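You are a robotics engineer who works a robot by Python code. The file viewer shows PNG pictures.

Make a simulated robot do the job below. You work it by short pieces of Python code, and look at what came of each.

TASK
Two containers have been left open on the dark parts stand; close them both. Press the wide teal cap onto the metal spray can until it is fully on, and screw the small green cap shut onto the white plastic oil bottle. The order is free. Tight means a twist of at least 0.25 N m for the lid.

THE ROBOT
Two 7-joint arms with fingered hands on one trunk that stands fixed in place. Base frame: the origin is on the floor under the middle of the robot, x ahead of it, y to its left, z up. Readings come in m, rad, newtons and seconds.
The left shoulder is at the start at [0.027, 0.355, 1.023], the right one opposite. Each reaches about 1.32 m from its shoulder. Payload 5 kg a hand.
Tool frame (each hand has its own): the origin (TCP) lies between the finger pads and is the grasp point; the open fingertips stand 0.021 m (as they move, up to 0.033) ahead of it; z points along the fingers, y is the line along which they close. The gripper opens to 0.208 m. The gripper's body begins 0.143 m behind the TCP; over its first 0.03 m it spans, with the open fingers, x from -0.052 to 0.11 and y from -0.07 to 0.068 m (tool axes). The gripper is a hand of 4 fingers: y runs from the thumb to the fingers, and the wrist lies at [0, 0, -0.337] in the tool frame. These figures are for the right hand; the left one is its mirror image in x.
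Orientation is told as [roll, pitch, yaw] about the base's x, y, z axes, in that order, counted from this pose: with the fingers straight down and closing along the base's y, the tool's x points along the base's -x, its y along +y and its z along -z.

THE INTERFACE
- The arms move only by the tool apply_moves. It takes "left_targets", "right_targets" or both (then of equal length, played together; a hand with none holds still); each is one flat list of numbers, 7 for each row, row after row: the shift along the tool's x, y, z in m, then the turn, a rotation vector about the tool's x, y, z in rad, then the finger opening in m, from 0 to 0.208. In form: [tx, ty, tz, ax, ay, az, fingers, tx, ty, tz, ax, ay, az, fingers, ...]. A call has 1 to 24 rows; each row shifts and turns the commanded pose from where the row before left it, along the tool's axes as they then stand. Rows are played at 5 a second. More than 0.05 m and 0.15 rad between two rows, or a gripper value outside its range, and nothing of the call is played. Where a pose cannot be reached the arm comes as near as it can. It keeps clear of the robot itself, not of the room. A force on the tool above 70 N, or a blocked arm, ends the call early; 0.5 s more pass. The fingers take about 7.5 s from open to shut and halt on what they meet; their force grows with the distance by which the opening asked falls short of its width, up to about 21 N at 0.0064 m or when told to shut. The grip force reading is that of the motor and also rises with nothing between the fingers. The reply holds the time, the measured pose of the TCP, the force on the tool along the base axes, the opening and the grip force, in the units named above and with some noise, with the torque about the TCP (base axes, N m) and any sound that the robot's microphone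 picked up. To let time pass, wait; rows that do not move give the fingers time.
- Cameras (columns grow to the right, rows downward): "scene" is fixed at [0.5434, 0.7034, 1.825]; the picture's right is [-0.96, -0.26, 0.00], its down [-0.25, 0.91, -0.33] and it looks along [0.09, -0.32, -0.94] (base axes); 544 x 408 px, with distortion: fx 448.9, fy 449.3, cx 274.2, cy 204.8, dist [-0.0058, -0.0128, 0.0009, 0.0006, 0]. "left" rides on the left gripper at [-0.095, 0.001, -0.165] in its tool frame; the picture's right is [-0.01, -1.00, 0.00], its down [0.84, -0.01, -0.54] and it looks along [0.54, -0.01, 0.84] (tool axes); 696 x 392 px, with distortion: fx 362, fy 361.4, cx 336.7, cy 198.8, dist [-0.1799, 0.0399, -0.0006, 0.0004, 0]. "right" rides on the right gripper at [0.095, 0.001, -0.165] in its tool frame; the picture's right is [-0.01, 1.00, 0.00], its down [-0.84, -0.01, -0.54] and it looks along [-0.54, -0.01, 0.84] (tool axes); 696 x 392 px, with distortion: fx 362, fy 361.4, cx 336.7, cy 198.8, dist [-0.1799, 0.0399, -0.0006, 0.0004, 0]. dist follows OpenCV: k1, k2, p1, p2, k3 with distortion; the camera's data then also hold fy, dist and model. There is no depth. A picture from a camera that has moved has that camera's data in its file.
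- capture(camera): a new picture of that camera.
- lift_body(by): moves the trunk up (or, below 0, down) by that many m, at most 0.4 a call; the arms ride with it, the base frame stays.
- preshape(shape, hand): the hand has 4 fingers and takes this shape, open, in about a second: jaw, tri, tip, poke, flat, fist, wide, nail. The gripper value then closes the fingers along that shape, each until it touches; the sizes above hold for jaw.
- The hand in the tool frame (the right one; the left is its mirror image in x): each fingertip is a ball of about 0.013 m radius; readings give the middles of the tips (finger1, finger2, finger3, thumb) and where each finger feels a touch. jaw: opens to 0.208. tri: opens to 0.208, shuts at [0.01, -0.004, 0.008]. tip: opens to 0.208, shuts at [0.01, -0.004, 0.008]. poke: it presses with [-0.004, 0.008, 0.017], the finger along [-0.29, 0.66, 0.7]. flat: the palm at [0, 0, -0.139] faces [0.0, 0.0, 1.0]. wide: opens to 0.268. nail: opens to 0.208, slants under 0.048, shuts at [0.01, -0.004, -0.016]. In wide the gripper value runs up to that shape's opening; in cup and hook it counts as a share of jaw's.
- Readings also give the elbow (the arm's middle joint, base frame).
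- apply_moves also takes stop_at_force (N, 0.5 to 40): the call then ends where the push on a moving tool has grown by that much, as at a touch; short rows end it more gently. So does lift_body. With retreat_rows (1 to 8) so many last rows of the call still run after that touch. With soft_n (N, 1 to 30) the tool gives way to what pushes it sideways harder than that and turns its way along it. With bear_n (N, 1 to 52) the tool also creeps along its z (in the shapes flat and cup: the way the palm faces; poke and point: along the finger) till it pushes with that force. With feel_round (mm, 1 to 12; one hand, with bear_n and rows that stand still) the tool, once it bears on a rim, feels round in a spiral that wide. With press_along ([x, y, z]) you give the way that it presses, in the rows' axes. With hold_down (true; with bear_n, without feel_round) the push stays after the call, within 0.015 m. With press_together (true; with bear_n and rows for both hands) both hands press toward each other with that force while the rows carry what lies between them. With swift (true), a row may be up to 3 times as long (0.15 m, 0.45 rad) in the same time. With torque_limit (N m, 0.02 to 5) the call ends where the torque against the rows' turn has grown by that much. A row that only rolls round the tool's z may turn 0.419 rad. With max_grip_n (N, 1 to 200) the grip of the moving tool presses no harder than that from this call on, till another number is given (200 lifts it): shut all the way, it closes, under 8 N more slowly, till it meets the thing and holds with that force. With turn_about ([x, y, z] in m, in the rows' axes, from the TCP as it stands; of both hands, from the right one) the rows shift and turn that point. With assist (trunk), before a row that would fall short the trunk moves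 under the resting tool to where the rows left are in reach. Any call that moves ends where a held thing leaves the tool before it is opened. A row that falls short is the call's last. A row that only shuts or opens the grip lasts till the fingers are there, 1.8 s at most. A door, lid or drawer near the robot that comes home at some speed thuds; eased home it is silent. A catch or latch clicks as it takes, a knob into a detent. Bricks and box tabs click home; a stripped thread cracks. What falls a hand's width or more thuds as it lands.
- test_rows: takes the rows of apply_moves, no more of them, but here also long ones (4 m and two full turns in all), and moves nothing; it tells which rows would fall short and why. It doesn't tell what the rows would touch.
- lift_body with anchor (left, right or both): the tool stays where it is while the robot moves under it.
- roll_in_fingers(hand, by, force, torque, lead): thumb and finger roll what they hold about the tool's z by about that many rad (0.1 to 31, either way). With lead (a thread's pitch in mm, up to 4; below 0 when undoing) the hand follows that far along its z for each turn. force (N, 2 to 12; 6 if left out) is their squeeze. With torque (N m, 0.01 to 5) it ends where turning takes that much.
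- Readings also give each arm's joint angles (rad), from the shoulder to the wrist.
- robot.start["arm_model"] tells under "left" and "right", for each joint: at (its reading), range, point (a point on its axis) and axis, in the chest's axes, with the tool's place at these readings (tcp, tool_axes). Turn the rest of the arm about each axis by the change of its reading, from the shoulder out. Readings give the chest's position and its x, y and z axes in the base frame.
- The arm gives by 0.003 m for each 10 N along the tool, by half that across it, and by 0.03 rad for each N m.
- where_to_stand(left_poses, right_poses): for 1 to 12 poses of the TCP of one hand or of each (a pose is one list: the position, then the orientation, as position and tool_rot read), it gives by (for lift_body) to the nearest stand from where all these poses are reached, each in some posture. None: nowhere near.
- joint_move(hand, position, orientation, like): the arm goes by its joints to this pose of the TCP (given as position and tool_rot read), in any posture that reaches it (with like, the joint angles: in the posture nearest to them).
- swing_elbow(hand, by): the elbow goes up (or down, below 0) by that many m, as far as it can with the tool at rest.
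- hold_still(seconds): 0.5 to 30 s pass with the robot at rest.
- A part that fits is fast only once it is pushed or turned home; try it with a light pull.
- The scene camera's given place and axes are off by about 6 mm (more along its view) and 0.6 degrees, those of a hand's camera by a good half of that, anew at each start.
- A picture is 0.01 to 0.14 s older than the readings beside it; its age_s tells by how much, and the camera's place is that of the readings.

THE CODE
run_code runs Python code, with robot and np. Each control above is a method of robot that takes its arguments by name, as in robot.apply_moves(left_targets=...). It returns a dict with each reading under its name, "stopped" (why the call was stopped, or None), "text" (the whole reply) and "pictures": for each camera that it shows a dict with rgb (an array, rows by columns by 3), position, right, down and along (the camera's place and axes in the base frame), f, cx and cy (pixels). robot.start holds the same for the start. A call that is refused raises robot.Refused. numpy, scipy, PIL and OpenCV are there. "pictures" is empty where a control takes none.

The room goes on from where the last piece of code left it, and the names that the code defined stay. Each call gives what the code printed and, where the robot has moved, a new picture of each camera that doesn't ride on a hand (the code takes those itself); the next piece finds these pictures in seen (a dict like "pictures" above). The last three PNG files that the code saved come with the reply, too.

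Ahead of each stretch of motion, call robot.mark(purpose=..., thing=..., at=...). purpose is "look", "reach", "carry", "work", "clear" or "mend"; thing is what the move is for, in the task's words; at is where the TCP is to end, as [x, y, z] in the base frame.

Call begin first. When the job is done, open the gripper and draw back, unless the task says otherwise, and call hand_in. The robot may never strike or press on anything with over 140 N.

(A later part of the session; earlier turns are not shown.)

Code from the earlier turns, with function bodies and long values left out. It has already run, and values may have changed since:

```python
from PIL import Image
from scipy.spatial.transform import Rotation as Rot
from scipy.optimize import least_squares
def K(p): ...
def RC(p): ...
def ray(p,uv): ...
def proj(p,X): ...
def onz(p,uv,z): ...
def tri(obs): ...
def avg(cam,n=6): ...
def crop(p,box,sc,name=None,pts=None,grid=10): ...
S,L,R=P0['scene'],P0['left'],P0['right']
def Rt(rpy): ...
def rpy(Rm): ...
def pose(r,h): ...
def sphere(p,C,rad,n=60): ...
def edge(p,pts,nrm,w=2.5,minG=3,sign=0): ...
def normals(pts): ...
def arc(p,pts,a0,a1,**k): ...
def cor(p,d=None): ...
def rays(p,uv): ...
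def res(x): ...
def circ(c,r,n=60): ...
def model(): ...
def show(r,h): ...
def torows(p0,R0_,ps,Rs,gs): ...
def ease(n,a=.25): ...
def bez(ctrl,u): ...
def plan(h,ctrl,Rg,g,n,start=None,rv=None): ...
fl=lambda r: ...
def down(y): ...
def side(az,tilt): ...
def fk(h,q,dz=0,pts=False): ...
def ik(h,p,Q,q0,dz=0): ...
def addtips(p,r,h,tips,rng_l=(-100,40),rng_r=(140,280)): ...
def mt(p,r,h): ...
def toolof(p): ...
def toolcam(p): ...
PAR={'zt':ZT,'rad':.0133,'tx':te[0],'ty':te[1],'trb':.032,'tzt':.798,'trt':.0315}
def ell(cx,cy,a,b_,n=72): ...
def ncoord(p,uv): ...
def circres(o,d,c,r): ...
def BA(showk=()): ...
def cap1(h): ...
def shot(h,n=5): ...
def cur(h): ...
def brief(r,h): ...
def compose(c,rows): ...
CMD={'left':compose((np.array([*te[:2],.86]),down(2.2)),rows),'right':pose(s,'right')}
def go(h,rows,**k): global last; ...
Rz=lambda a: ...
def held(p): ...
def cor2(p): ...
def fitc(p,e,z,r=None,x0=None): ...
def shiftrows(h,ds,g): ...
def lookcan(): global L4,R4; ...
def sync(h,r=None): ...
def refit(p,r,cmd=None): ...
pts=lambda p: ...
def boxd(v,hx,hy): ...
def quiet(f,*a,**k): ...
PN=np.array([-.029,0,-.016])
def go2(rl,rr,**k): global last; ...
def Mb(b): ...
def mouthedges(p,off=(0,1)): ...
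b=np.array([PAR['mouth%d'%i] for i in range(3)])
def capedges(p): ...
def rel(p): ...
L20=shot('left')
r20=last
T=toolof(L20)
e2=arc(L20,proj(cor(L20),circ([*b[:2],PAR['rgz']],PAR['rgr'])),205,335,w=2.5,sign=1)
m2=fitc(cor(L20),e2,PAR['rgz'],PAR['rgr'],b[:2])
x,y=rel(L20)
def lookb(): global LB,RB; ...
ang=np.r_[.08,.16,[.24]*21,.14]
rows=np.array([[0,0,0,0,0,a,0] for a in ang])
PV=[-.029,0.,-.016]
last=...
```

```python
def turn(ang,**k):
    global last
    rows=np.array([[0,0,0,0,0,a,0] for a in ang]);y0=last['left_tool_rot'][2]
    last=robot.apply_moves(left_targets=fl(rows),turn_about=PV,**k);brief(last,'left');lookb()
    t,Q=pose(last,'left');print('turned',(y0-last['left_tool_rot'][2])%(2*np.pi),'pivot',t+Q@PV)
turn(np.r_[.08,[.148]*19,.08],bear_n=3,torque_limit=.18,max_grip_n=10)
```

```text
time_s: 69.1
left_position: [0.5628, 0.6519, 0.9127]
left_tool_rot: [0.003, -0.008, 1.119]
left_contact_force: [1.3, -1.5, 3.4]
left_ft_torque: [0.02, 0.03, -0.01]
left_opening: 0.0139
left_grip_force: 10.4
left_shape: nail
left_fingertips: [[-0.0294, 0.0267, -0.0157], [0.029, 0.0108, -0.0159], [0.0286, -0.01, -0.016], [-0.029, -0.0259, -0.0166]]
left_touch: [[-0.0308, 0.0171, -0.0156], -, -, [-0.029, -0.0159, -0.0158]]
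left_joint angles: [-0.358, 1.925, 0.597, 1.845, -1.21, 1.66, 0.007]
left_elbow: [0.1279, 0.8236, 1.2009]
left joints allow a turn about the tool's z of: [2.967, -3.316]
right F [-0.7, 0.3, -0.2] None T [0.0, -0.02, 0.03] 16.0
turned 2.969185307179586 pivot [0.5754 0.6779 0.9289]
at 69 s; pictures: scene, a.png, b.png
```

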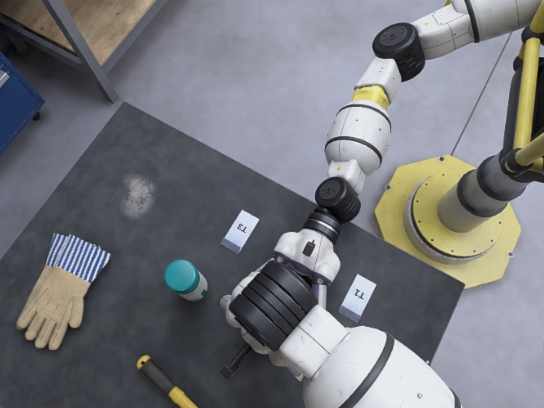

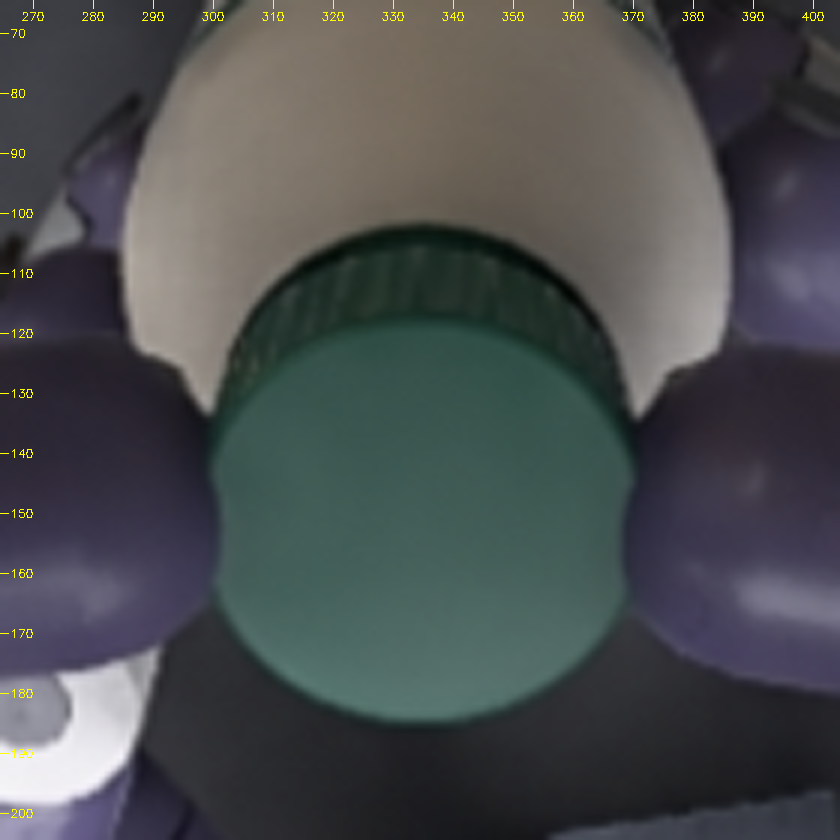

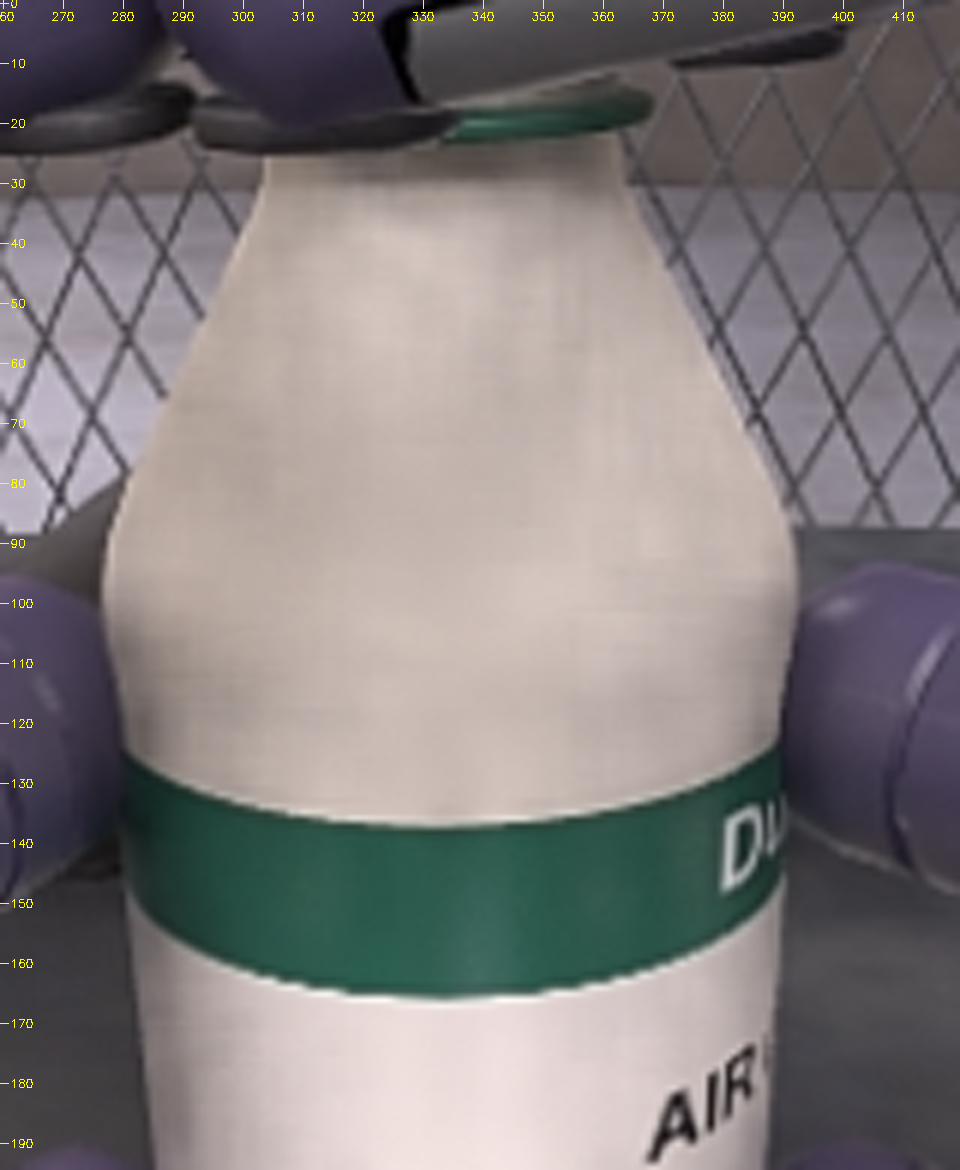

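```python
turn(np.r_[.08,[.148]*18,.08],bear_n=3,torque_limit=.18,max_grip_n=14)
```

```text
time_s: 73.2
left_position: [0.5652, 0.7034, 0.9107]
left_tool_rot: [-0.003, 0.001, -1.208]
left_contact_force: [0.4, -3.1, 0.3]
left_ft_torque: [0.02, 0.06, 0.2]
left_opening: 0.0135
left_grip_force: 13.6
left_shape: nail
left_fingertips: [[-0.0294, 0.0267, -0.0157], [0.0294, 0.0094, -0.0169], [0.0289, -0.0097, -0.017], [-0.03, -0.0243, -0.0165]]
left_touch: [[-0.0283, 0.0171, -0.0172], -, -, [-0.0266, -0.0155, -0.0154]]
left_joint angles: [-0.387, 1.861, 0.641, 1.766, -1.265, 1.723, -2.414]
left_elbow: [0.1223, 0.8379, 1.1658]
left joints allow a turn about the tool's z of: [0.524, -5.76]
stopped in row 17 (left hand): the torque grew by the amount asked; the commanded pose is now the measured one
right F [-0.7, 1.1, 0.5] None T [-0.09, -0.05, -0.11] 15.8
turned 2.327 pivot [0.5755 0.6763 0.9267]
at 73 s; pictures: scene, a.png, b.png
```

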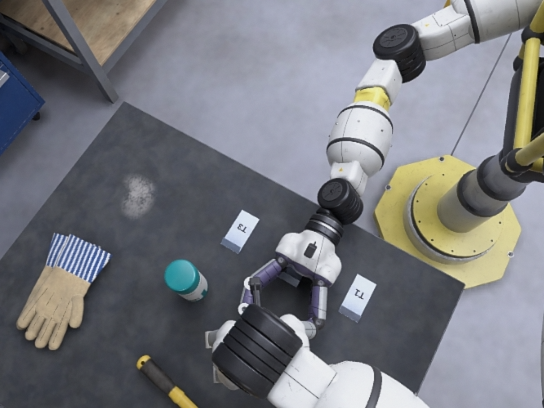

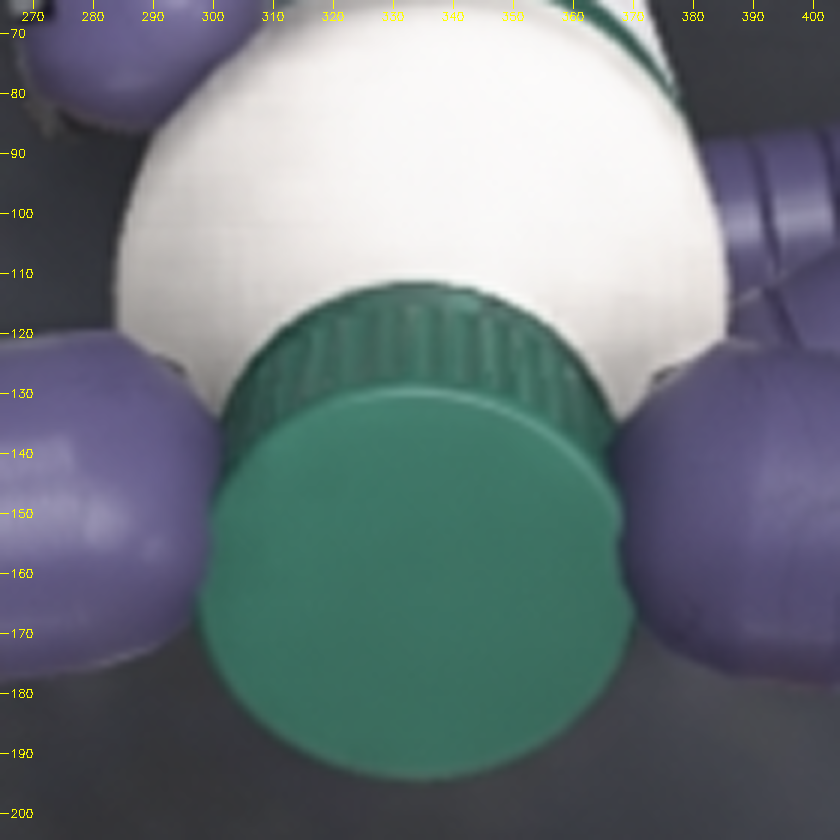

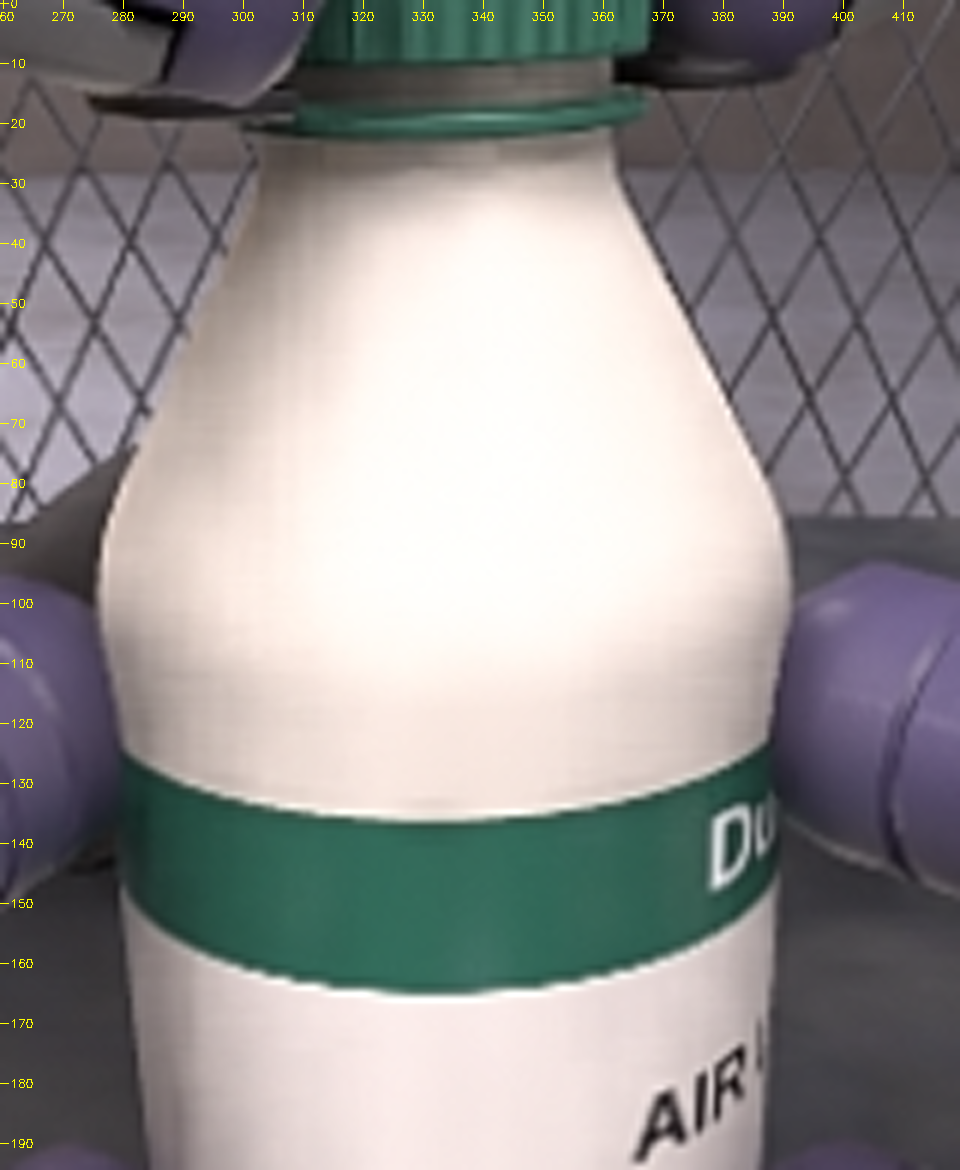

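```python
RB1=RB
def capfit(p,cy,cx=335,a=36.5,b_=33):
    E=ell(cx,cy,a,b_);et=np.vstack([arc(p,E,30,150,w=3),arc(p,E,215,325,w=3,sign=-1)]);qq=cor(toolcam(p));o=qq['position'];d=rays(qq,et)
    so=least_squares(lambda x:circres(o,d,x,.0165)*362,[-.029,0,-.018],x_scale=.001,loss='soft_l1',f_scale=.3);return so.x,np.std(so.fun),et
print(capfit(LB,161.3,333.8)[:2])
CMD['left']=(pose(last,'left')[0],Rot.from_matrix([pose(last,'left')[1],cur('left')[1]]).mean().as_matrix());sync('left')
p0,Q0=CMD['left'];c0=p0+Q0@PN;c1=np.array([.5757,.6783,.9255]);u=np.array([0,.22,.55,.85,1,1])
Q1=down(rpy(Q0)[2]+.42);rv=Rot.from_matrix(Q1@Q0.T).as_rotvec();Rs=[Rot.from_rotvec(rv*k).as_matrix()@Q0 for k in u];ps=[c0+(c1-c0)*k-Q@PN for k,Q in zip(u,Rs)]
rows=torows(p0,Q0,ps,Rs,[.041]*6);rows[np.abs(rows)<1e-9]=0
robot.mark(purpose='work',thing='small green cap: new grip to tighten it',at=fl(ps[-1]))
go('left',rows);lookb()
```

```text
(array([-0.0243,  0.0004, -0.0199]), np.float64(0.13782413702611795))
sync [-0.0001  0.0012 -0.0007] [0.5651 0.7046 0.91  ]
time_s: 75.4
left_position: [0.5562, 0.6985, 0.9102]
left_tool_rot: [0.002, -0.005, -0.795]
left_contact_force: [-0.6, 0.0, 0.0]
left_ft_torque: [0.05, 0.0, 0.04]
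left_opening: 0.0413
left_grip_force: 0.0
left_shape: nail
left_fingertips: [[-0.0292, 0.0342, -0.0148], [0.0285, 0.0332, -0.0161], [0.0287, -0.033, -0.016], [-0.0295, -0.0327, -0.0162]]
left_joint angles: [-0.333, 1.847, 0.6, 1.801, -1.264, 1.721, -1.981]
left_elbow: [0.1129, 0.8409, 1.163]
left joints allow a turn about the tool's z of: [1.047, -5.411]
cam-tool [0.5553 0.6995 0.9103] [ 0.0036 -0.0025 -0.7929] cmd [0.5552 0.6989 0.9095] [ 0.      0.     -0.7876]
right F [0.1, -1.3, -0.1] None T [-0.02, -0.03, -0.01] 16.4
at 75 s; pictures: scene, a.png, b.png
```

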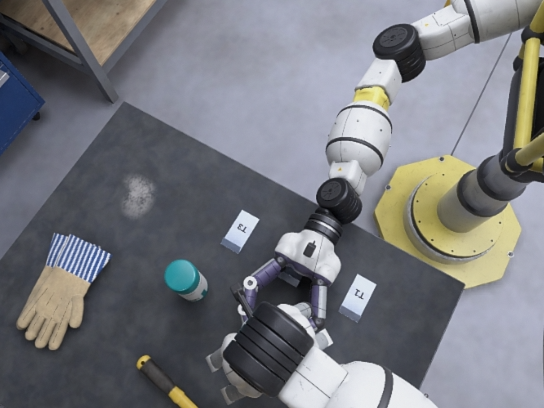

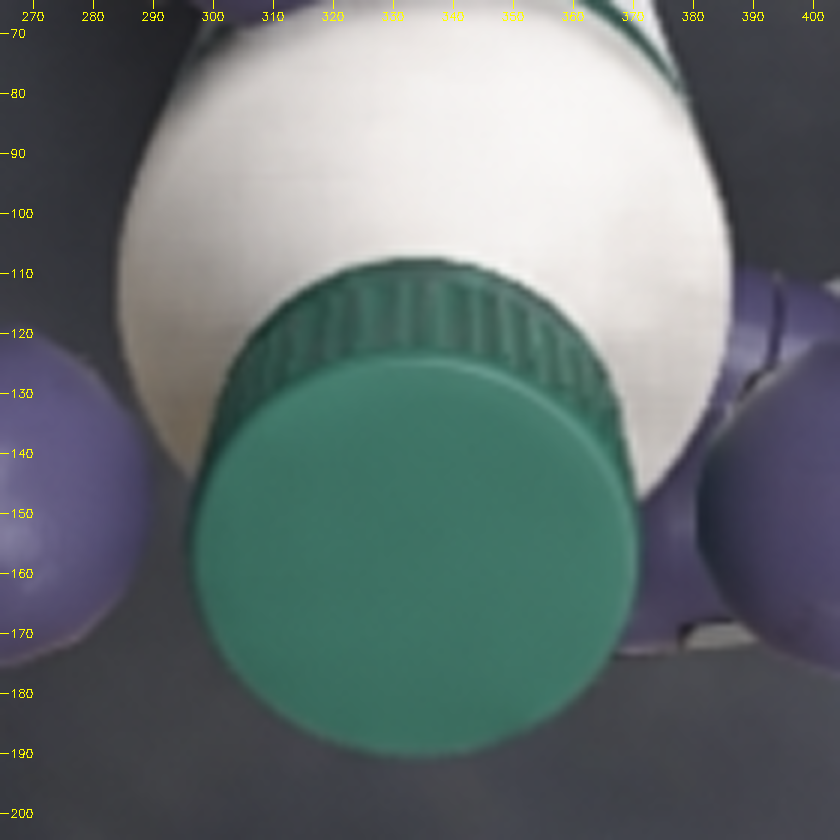

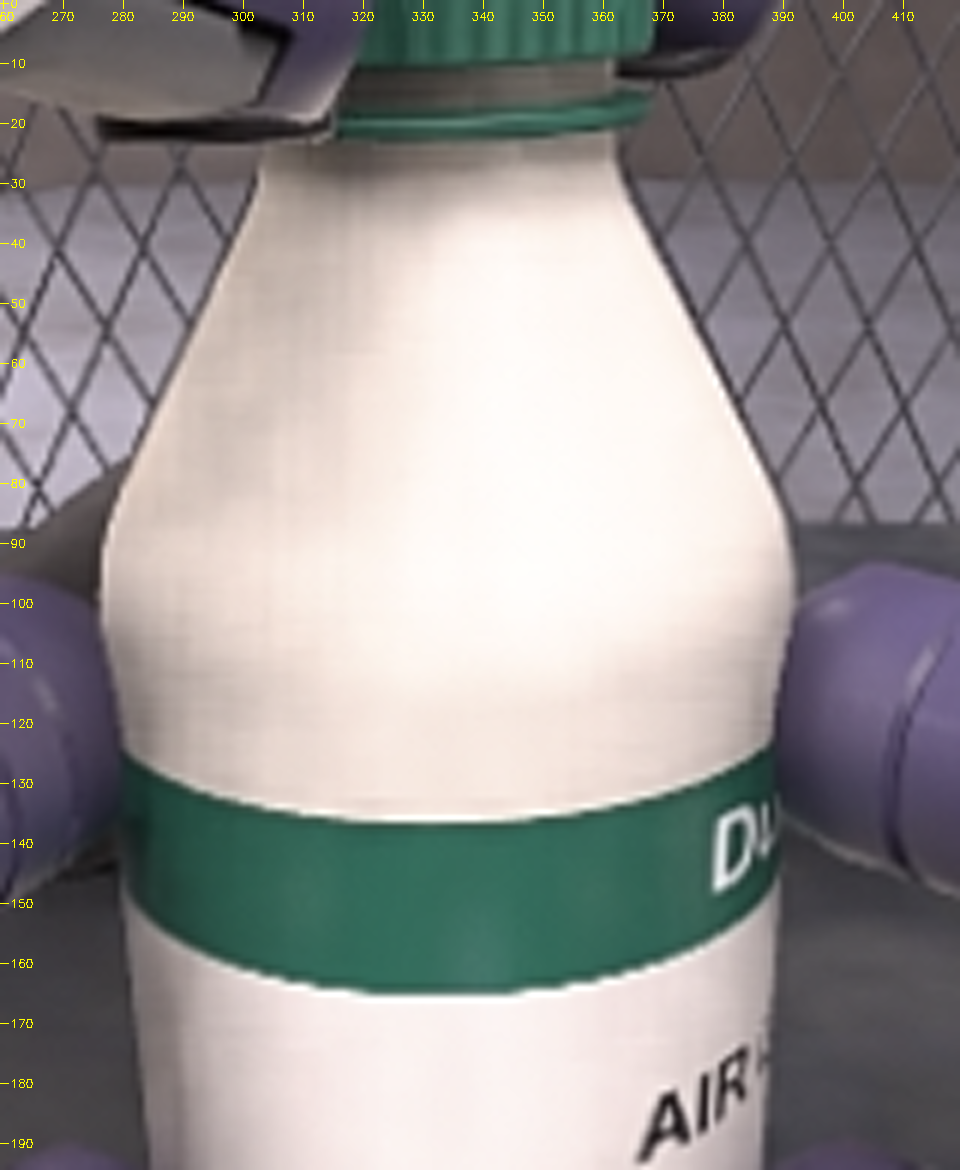

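```python
x,sd_,et=capfit(LB,156.7,333.8,36.8,33.7);print(x,sd_)
# fix depth from the known cap top height, then solve x,y
d=np.array([x[0]+.0292,x[1]-.0004,x[2]+.0197]);print(d)
assert np.abs(d).max()<.004
go('left',np.array([[*d,0,0,0,.036],[0]*7,[0]*7]),max_grip_n=200);lookb();print(capfit(LB,152,334.5)[:2]);RB2=RB;LB2=LB
```

```text
[-0.0269  0.0005 -0.0207] 0.15498645524557003
[ 0.0023  0.0001 -0.001 ]
time_s: 78.1
left_position: [0.5536, 0.7002, 0.91]
left_tool_rot: [0.001, -0.005, -0.798]
left_contact_force: [-0.4, -0.9, 1.3]
left_mean force: [-1.0, -0.77, 0.01]
left_ft_torque: [-0.02, 0.07, -0.09]
left_opening: 0.0122
left_grip_force: 20.8
left_shape: nail
left_fingertips: [[-0.0287, 0.0276, -0.0163], [0.0287, 0.0099, -0.0164], [0.0294, -0.009, -0.0156], [-0.0299, -0.0241, -0.0158]]
left_touch: [[-0.029, 0.0193, -0.0179], -, -, [-0.0295, -0.0151, -0.0161]]
left_joint angles: [-0.33, 1.843, 0.6, 1.801, -1.265, 1.726, -1.986]
left_elbow: [0.11, 0.8411, 1.1614]
left joints allow a turn about the tool's z of: [1.047, -5.411]
cam-tool [0.5521 0.7007 0.9104] [ 0.0029 -0.0026 -0.7988] cmd [0.5537 0.7005 0.9105] [ 0.      0.     -0.7876]
right F [1.2, 0.9, -0.3] [1.9, 0.46, 0.59] T [-0.05, -0.01, 0.0] 16.4
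(array([-0.0284,  0.0017, -0.0199]), np.float64(0.1572766890702421))
at 78 s; pictures: scene, a.png, b.png
```

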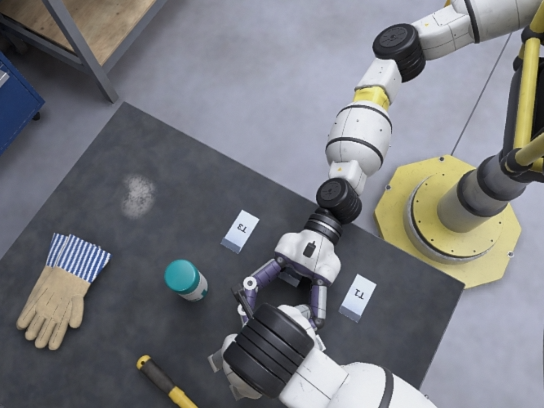

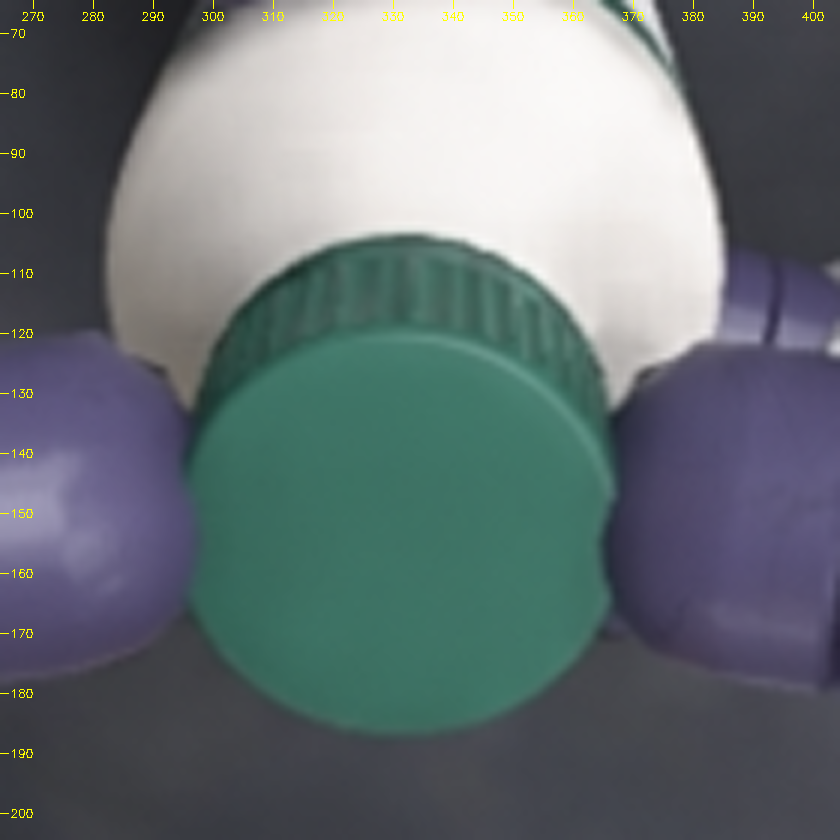

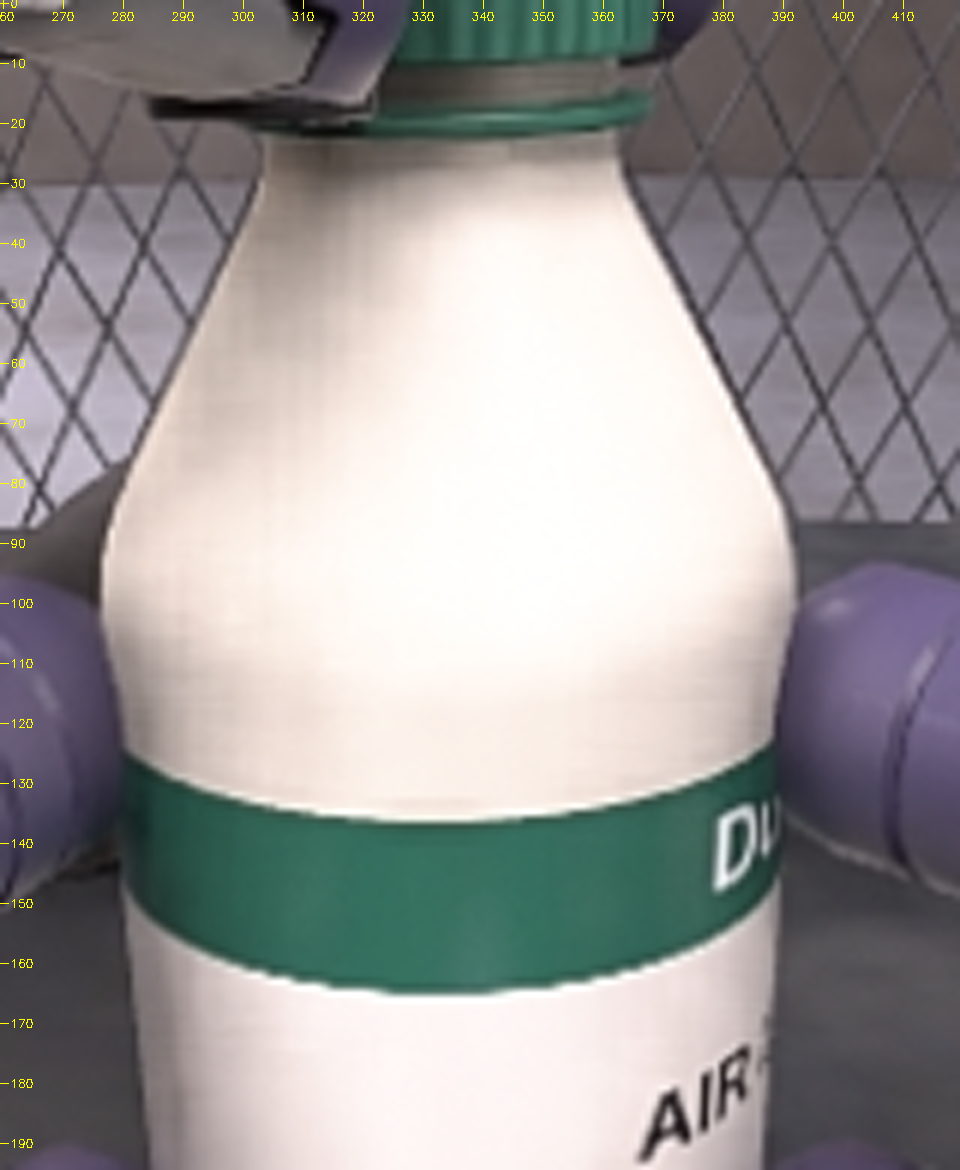

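```python
PV=[-.0288,.0015,-.016]
robot.mark(purpose='work',thing='small green cap: tighten it',at=[.561,.704,.91])
turn([.04]*9+[0,0],torque_limit=.4)
def tq():
    t,Q=pose(last,'left');F=np.array(last.get('left_mean force',last['left_contact_force']));r_=Q@np.array(PV)
    tr,_=pose(last,'right');Fr=np.array(last.get('right_mean force',last['right_contact_force']))
    print('about cap axis: left',last['left_ft_torque'][2]-np.cross(r_,F)[2],'right',last['right_ft_torque'][2]-np.cross(t+r_-tr,Fr)[2])
tq();print(capfit(LB,153,332)[:2])
Image.fromarray(np.vstack([crop(p,(290,0,380,25),12) for p in(RB1,RB2,RB)])).save('c.png')
```

```text
time_s: 80.3
left_position: [0.5596, 0.7048, 0.91]
left_tool_rot: [0.002, 0.001, -1.006]
left_contact_force: [-0.2, -2.4, -0.7]
left_ft_torque: [-0.04, 0.07, 0.33]
left_opening: 0.0117
left_grip_force: 21.2
left_shape: nail
left_fingertips: [[-0.0287, 0.0276, -0.0163], [0.0287, 0.0099, -0.0164], [0.0294, -0.009, -0.0156], [-0.0299, -0.0241, -0.0158]]
left_touch: [[-0.0301, 0.018, -0.0173], -, -, [-0.0303, -0.0146, -0.0157]]
left_joint angles: [-0.361, 1.848, 0.625, 1.782, -1.271, 1.728, -2.206]
left_elbow: [0.1157, 0.8373, 1.1625]
left joints allow a turn about the tool's z of: [0.698, -5.585]
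stopped in row 7 (left hand): the torque grew by the amount asked; the commanded pose is now the measured one
right F [-0.2, 0.9, 0.3] None T [0.02, 0.01, -0.28] 15.9
turned 0.20799999999999996 pivot [0.5763 0.6812 0.926 ]
about cap axis: left 0.37470363395082124 right -0.285986220944199
(array([-0.0287,  0.0017, -0.0201]), np.float64(0.15614741711162125))
at 80 s; pictures: scene, a.png, b.png, c.png
```

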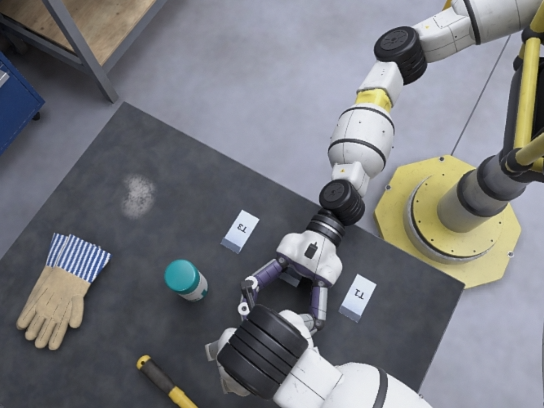

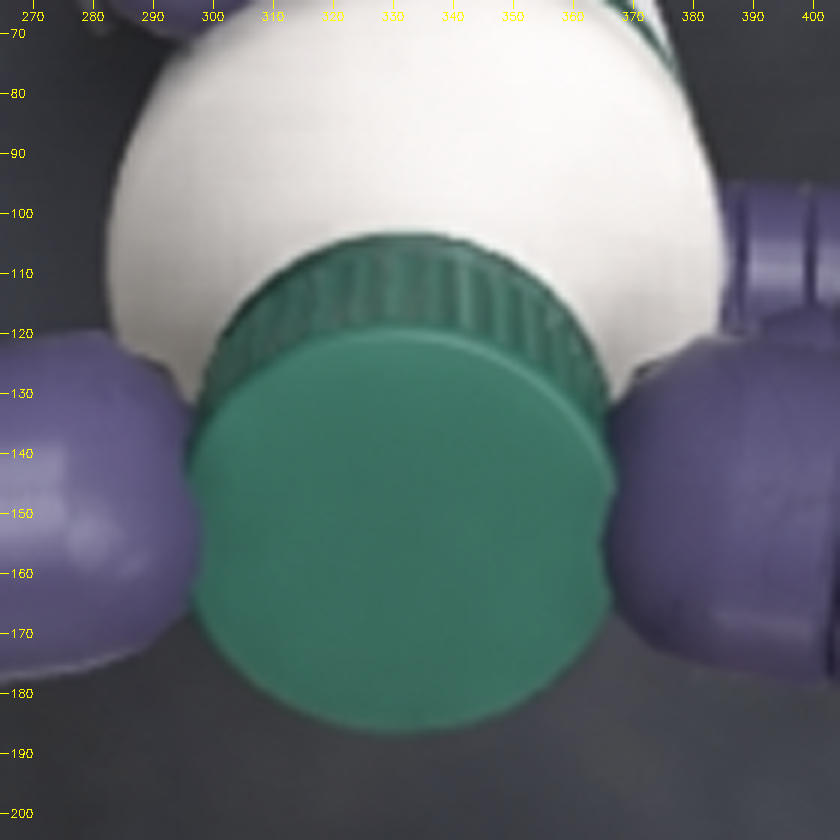

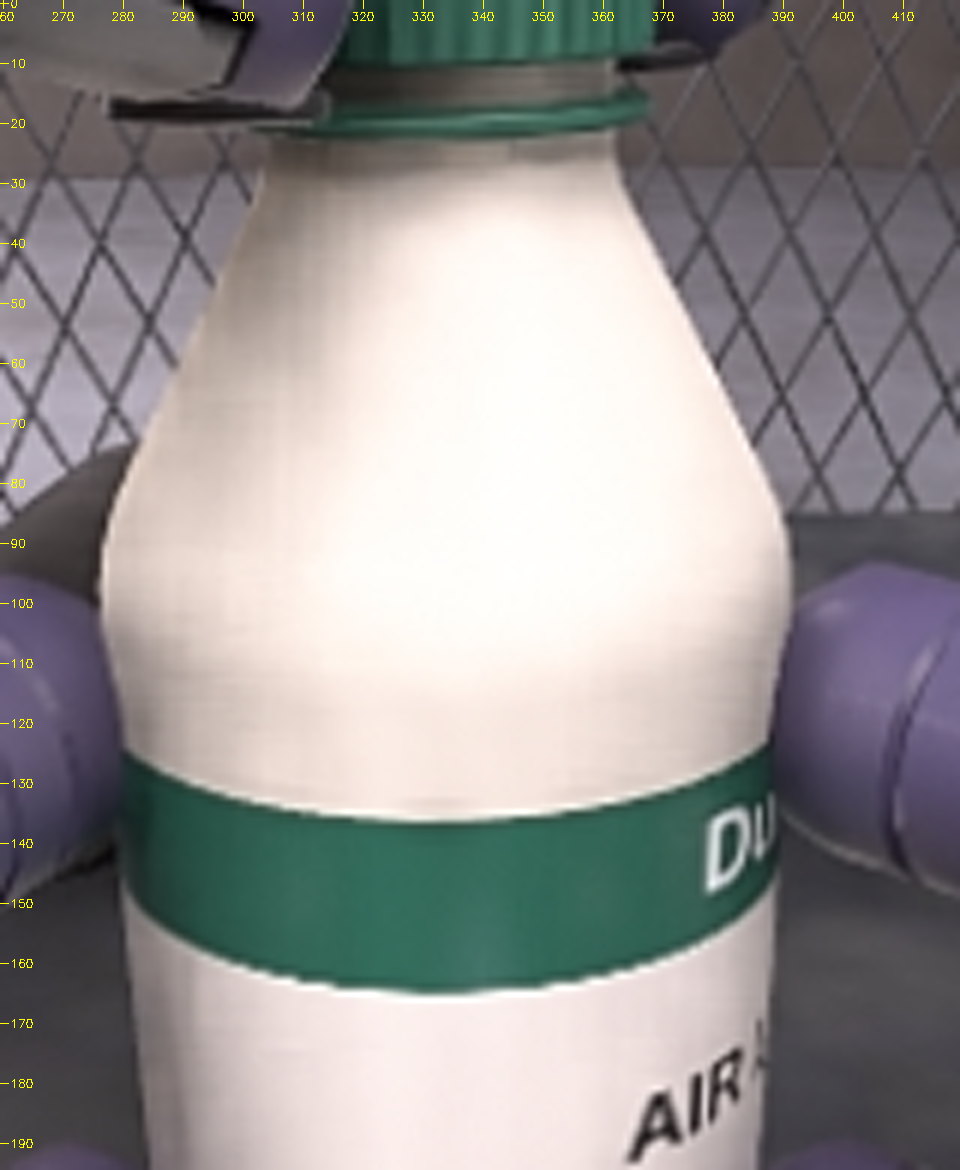

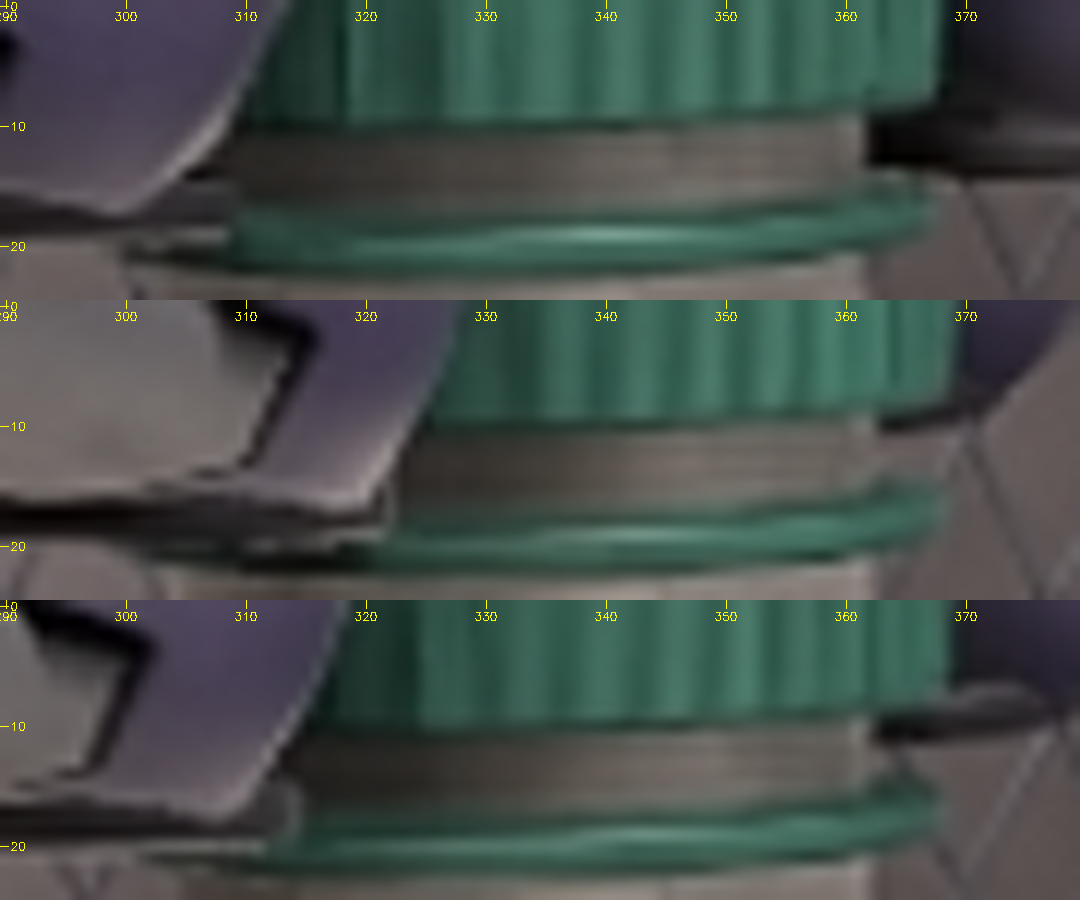

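```python
for i in range(2):
    last=robot.hold_still(seconds=.5);print(last['left_ft_torque'],last.get('left_mean force'),last['right_ft_torque'],[k for k in last if 'torque' in k or 'heard' in k]);tq()
print(last['text'])
```

```text
[-0.01, 0.04, 0.3] [-0.27, -1.25, 0.06] [0.04, -0.03, -0.33] ['left_ft_torque', 'right_ft_torque']
about cap axis: left 0.32716064371319803 right -0.3364550643136158
[-0.06, 0.04, 0.31] [0.02, -0.74, -0.12] [-0.02, 0.02, -0.35] ['left_ft_torque', 'right_ft_torque']
about cap axis: left 0.32184782093433306 right -0.35408493661083323
time_s: 81.4
left_position: [0.5595, 0.7048, 0.91]
left_tool_rot: [0.002, -0.001, -1.006]
left_contact_force: [-0.4, -0.6, -0.5]
left_mean force: [0.02, -0.74, -0.12]
left_ft_torque: [-0.06, 0.04, 0.31]
left_opening: 0.0117
left_grip_force: 20.5
left_shape: nail
left_fingertips: [[-0.0287, 0.0276, -0.0163], [0.0287, 0.0099, -0.0164], [0.0294, -0.009, -0.0156], [-0.0299, -0.0241, -0.0158]]
left_touch: [[-0.0307, 0.0191, -0.0171], -, -, [-0.0298, -0.0142, -0.0163]]
left_joint angles: [-0.361, 1.848, 0.625, 1.784, -1.271, 1.728, -2.206]
left_elbow: [0.1157, 0.8373, 1.1625]
right_position: [0.5732, 0.6652, 0.8322]
right_tool_rot: [0.199, 1.549, -1.637]
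right_contact_force: [-1.0, 0.7, 0.2]
right_mean force: [-0.19, 0.35, -0.16]
right_ft_torque: [-0.02, 0.02, -0.35]
right_opening: 0.0537
right_grip_force: 15.7
right_shape: jaw
right_fingertips: [[0.0295, 0.038, 0.007], [-0.0288, 0.0366, 0.0071], [-0.0297, -0.0387, 0.0087], [0.0305, -0.0393, 0.0084]]
right_touch: [[0.0301, 0.0279, 0.0106], [-0.0291, 0.0278, 0.0106], [-0.0287, -0.0295, 0.0094], [0.0302, -0.0297, 0.0103]]
right_joint angles: [1.065, -0.394, -1.414, 1.19, 0.051, -0.248, 2.482]
right_elbow: [0.4247, -0.1268, 0.7978]
trunk travel left (down, up): [-0.404, 0.217]
chest position: [0.0059, -0.0005, 1.0265]
chest axes: [[0.9997, 0.0, -0.0248], [0.0, 1.0, 0.0], [0.0248, 0.0, 0.9997]]
at 81 s; pictures: scene
```

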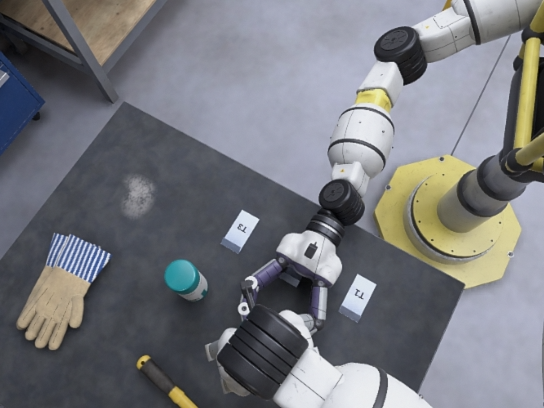

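```python
robot.mark(purpose='clear',thing='small green cap and white plastic oil bottle',at=[.56,.705,1.05])
up=np.diff(np.r_[0,ease(8)])*.14;bk=np.diff(np.r_[0,ease(9)])
rl=[[0,0,0,0,0,0,.044]]+[[0,0,-z,0,0,0,.044 if i<3 else .09] for i,z in enumerate(up)]+[[0,0,0,0,0,0,.09]]*7
rr=[[0]*7]+[[0,0,0,0,0,0,.09]]*6+[[.045*k*(i>=3),0,-.19*k,0,0,0,.1] for i,k in enumerate(bk)]
tx=robot.test_rows(left_targets=fl(rl),right_targets=fl(rr))['text'];print(tx)
if tx.startswith('every'):
    last=robot.apply_moves(left_targets=fl(rl[:1]));print(last['left_opening'],last['left_ft_torque'],last['right_ft_torque'],last.get('left_touch'))
    last=robot.apply_moves(left_targets=fl(rl[1:]),right_targets=fl(rr[1:]));print(last['text'])
    LF=shot('left');RF=shot('right');SF=avg('scene')
    crop(LF,(0,0,696,392),2,'a.png',grid=50);crop(RF,(0,0,696,392),2,'b.png',grid=50)
    Image.fromarray(np.hstack([crop(S,(0,180,400,408),2,grid=50),crop(SF,(0,180,400,408),2,grid=50)])).save('c.png')
```

```text
every row is in reach
left fingertips at the last pose, as now bent (base frame): [[0.597, 0.694, 1.066], [0.551, 0.734, 1.066], [0.535, 0.724, 1.066], [0.554, 0.666, 1.066]]
right fingertips at the last pose, as now bent (base frame): [[0.564, 0.48, 0.898], [0.563, 0.479, 0.84], [0.489, 0.499, 0.839], [0.489, 0.501, 0.898]]
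0.0443 [0.01, 0.0, 0.01] [0.04, -0.07, -0.03] None
time_s: 86.1
left_position: [0.5592, 0.7036, 1.0493]
left_tool_rot: [0.003, 0.0, -1.016]
left_contact_force: [-0.3, 0.1, -0.2]
left_ft_torque: [0.0, 0.0, 0.01]
left_opening: 0.0891
left_grip_force: 0.0
left_shape: nail
left_fingertips: [[-0.0289, 0.0566, 0.0083], [0.0293, 0.0575, 0.0077], [0.0292, -0.0577, 0.0091], [-0.0303, -0.0569, 0.0086]]
left_joint angles: [-0.234, 2.023, 0.593, 1.618, -1.107, 1.826, -2.288]
left_elbow: [0.1179, 0.8045, 1.2515]
right_position: [0.5261, 0.4827, 0.8685]
right_tool_rot: [0.203, 1.549, -1.623]
right_contact_force: [-0.6, 0.6, -0.2]
right_ft_torque: [-0.01, -0.01, 0.02]
right_opening: 0.0996
right_grip_force: 0.1
right_shape: jaw
right_fingertips: [[0.0298, 0.0613, 0.0079], [-0.0291, 0.0622, 0.0086], [-0.0287, -0.0624, 0.0082], [0.0305, -0.0631, 0.0082]]
right_joint angles: [1.065, -0.031, -1.412, 1.782, 0.098, -0.475, 2.494]
right_elbow: [0.4664, -0.3032, 0.7727]
left joints allow a turn about the tool's z of: [0.698, -5.585]
right joints allow a turn about the tool's z of: [1.571, -2.967]
trunk travel left (down, up): [-0.404, 0.217]
chest position: [0.0059, -0.0005, 1.0261]
chest axes: [[0.9997, 0.0, -0.025], [0.0, 1.0, 0.0], [0.025, 0.0, 0.9997]]
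at 86 s; pictures: scene, a.png, b.png, c.png
```

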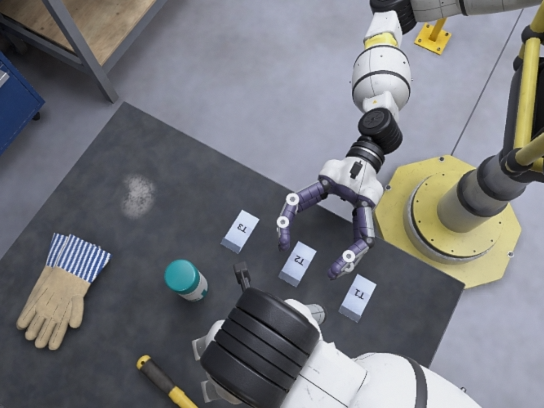

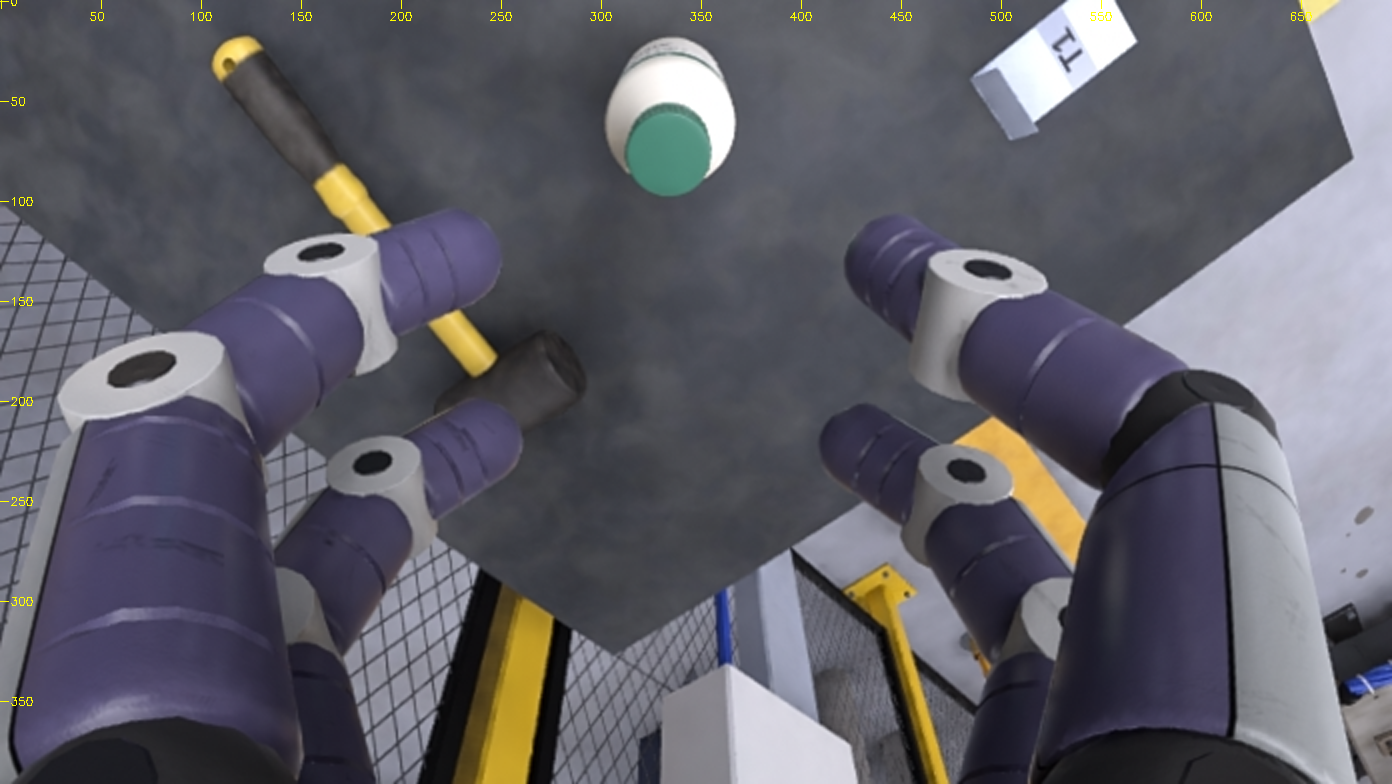

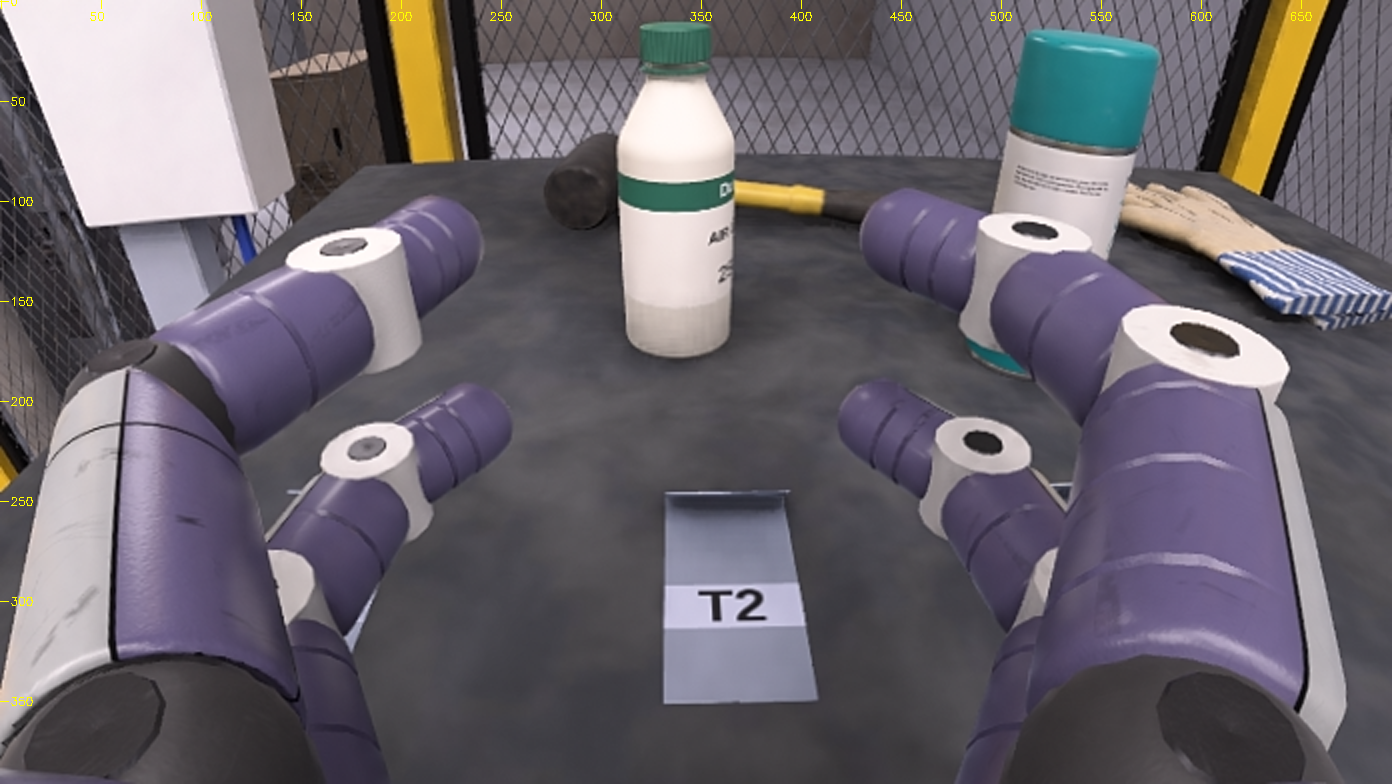

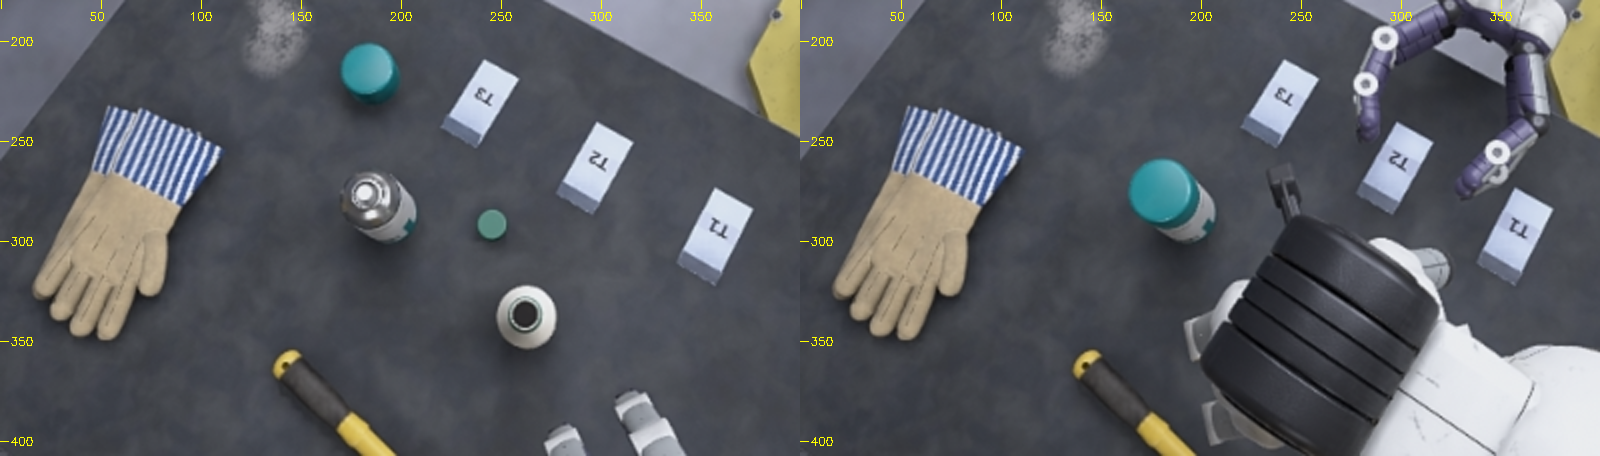

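Request:
hand_in()

```text
Handed in.
```

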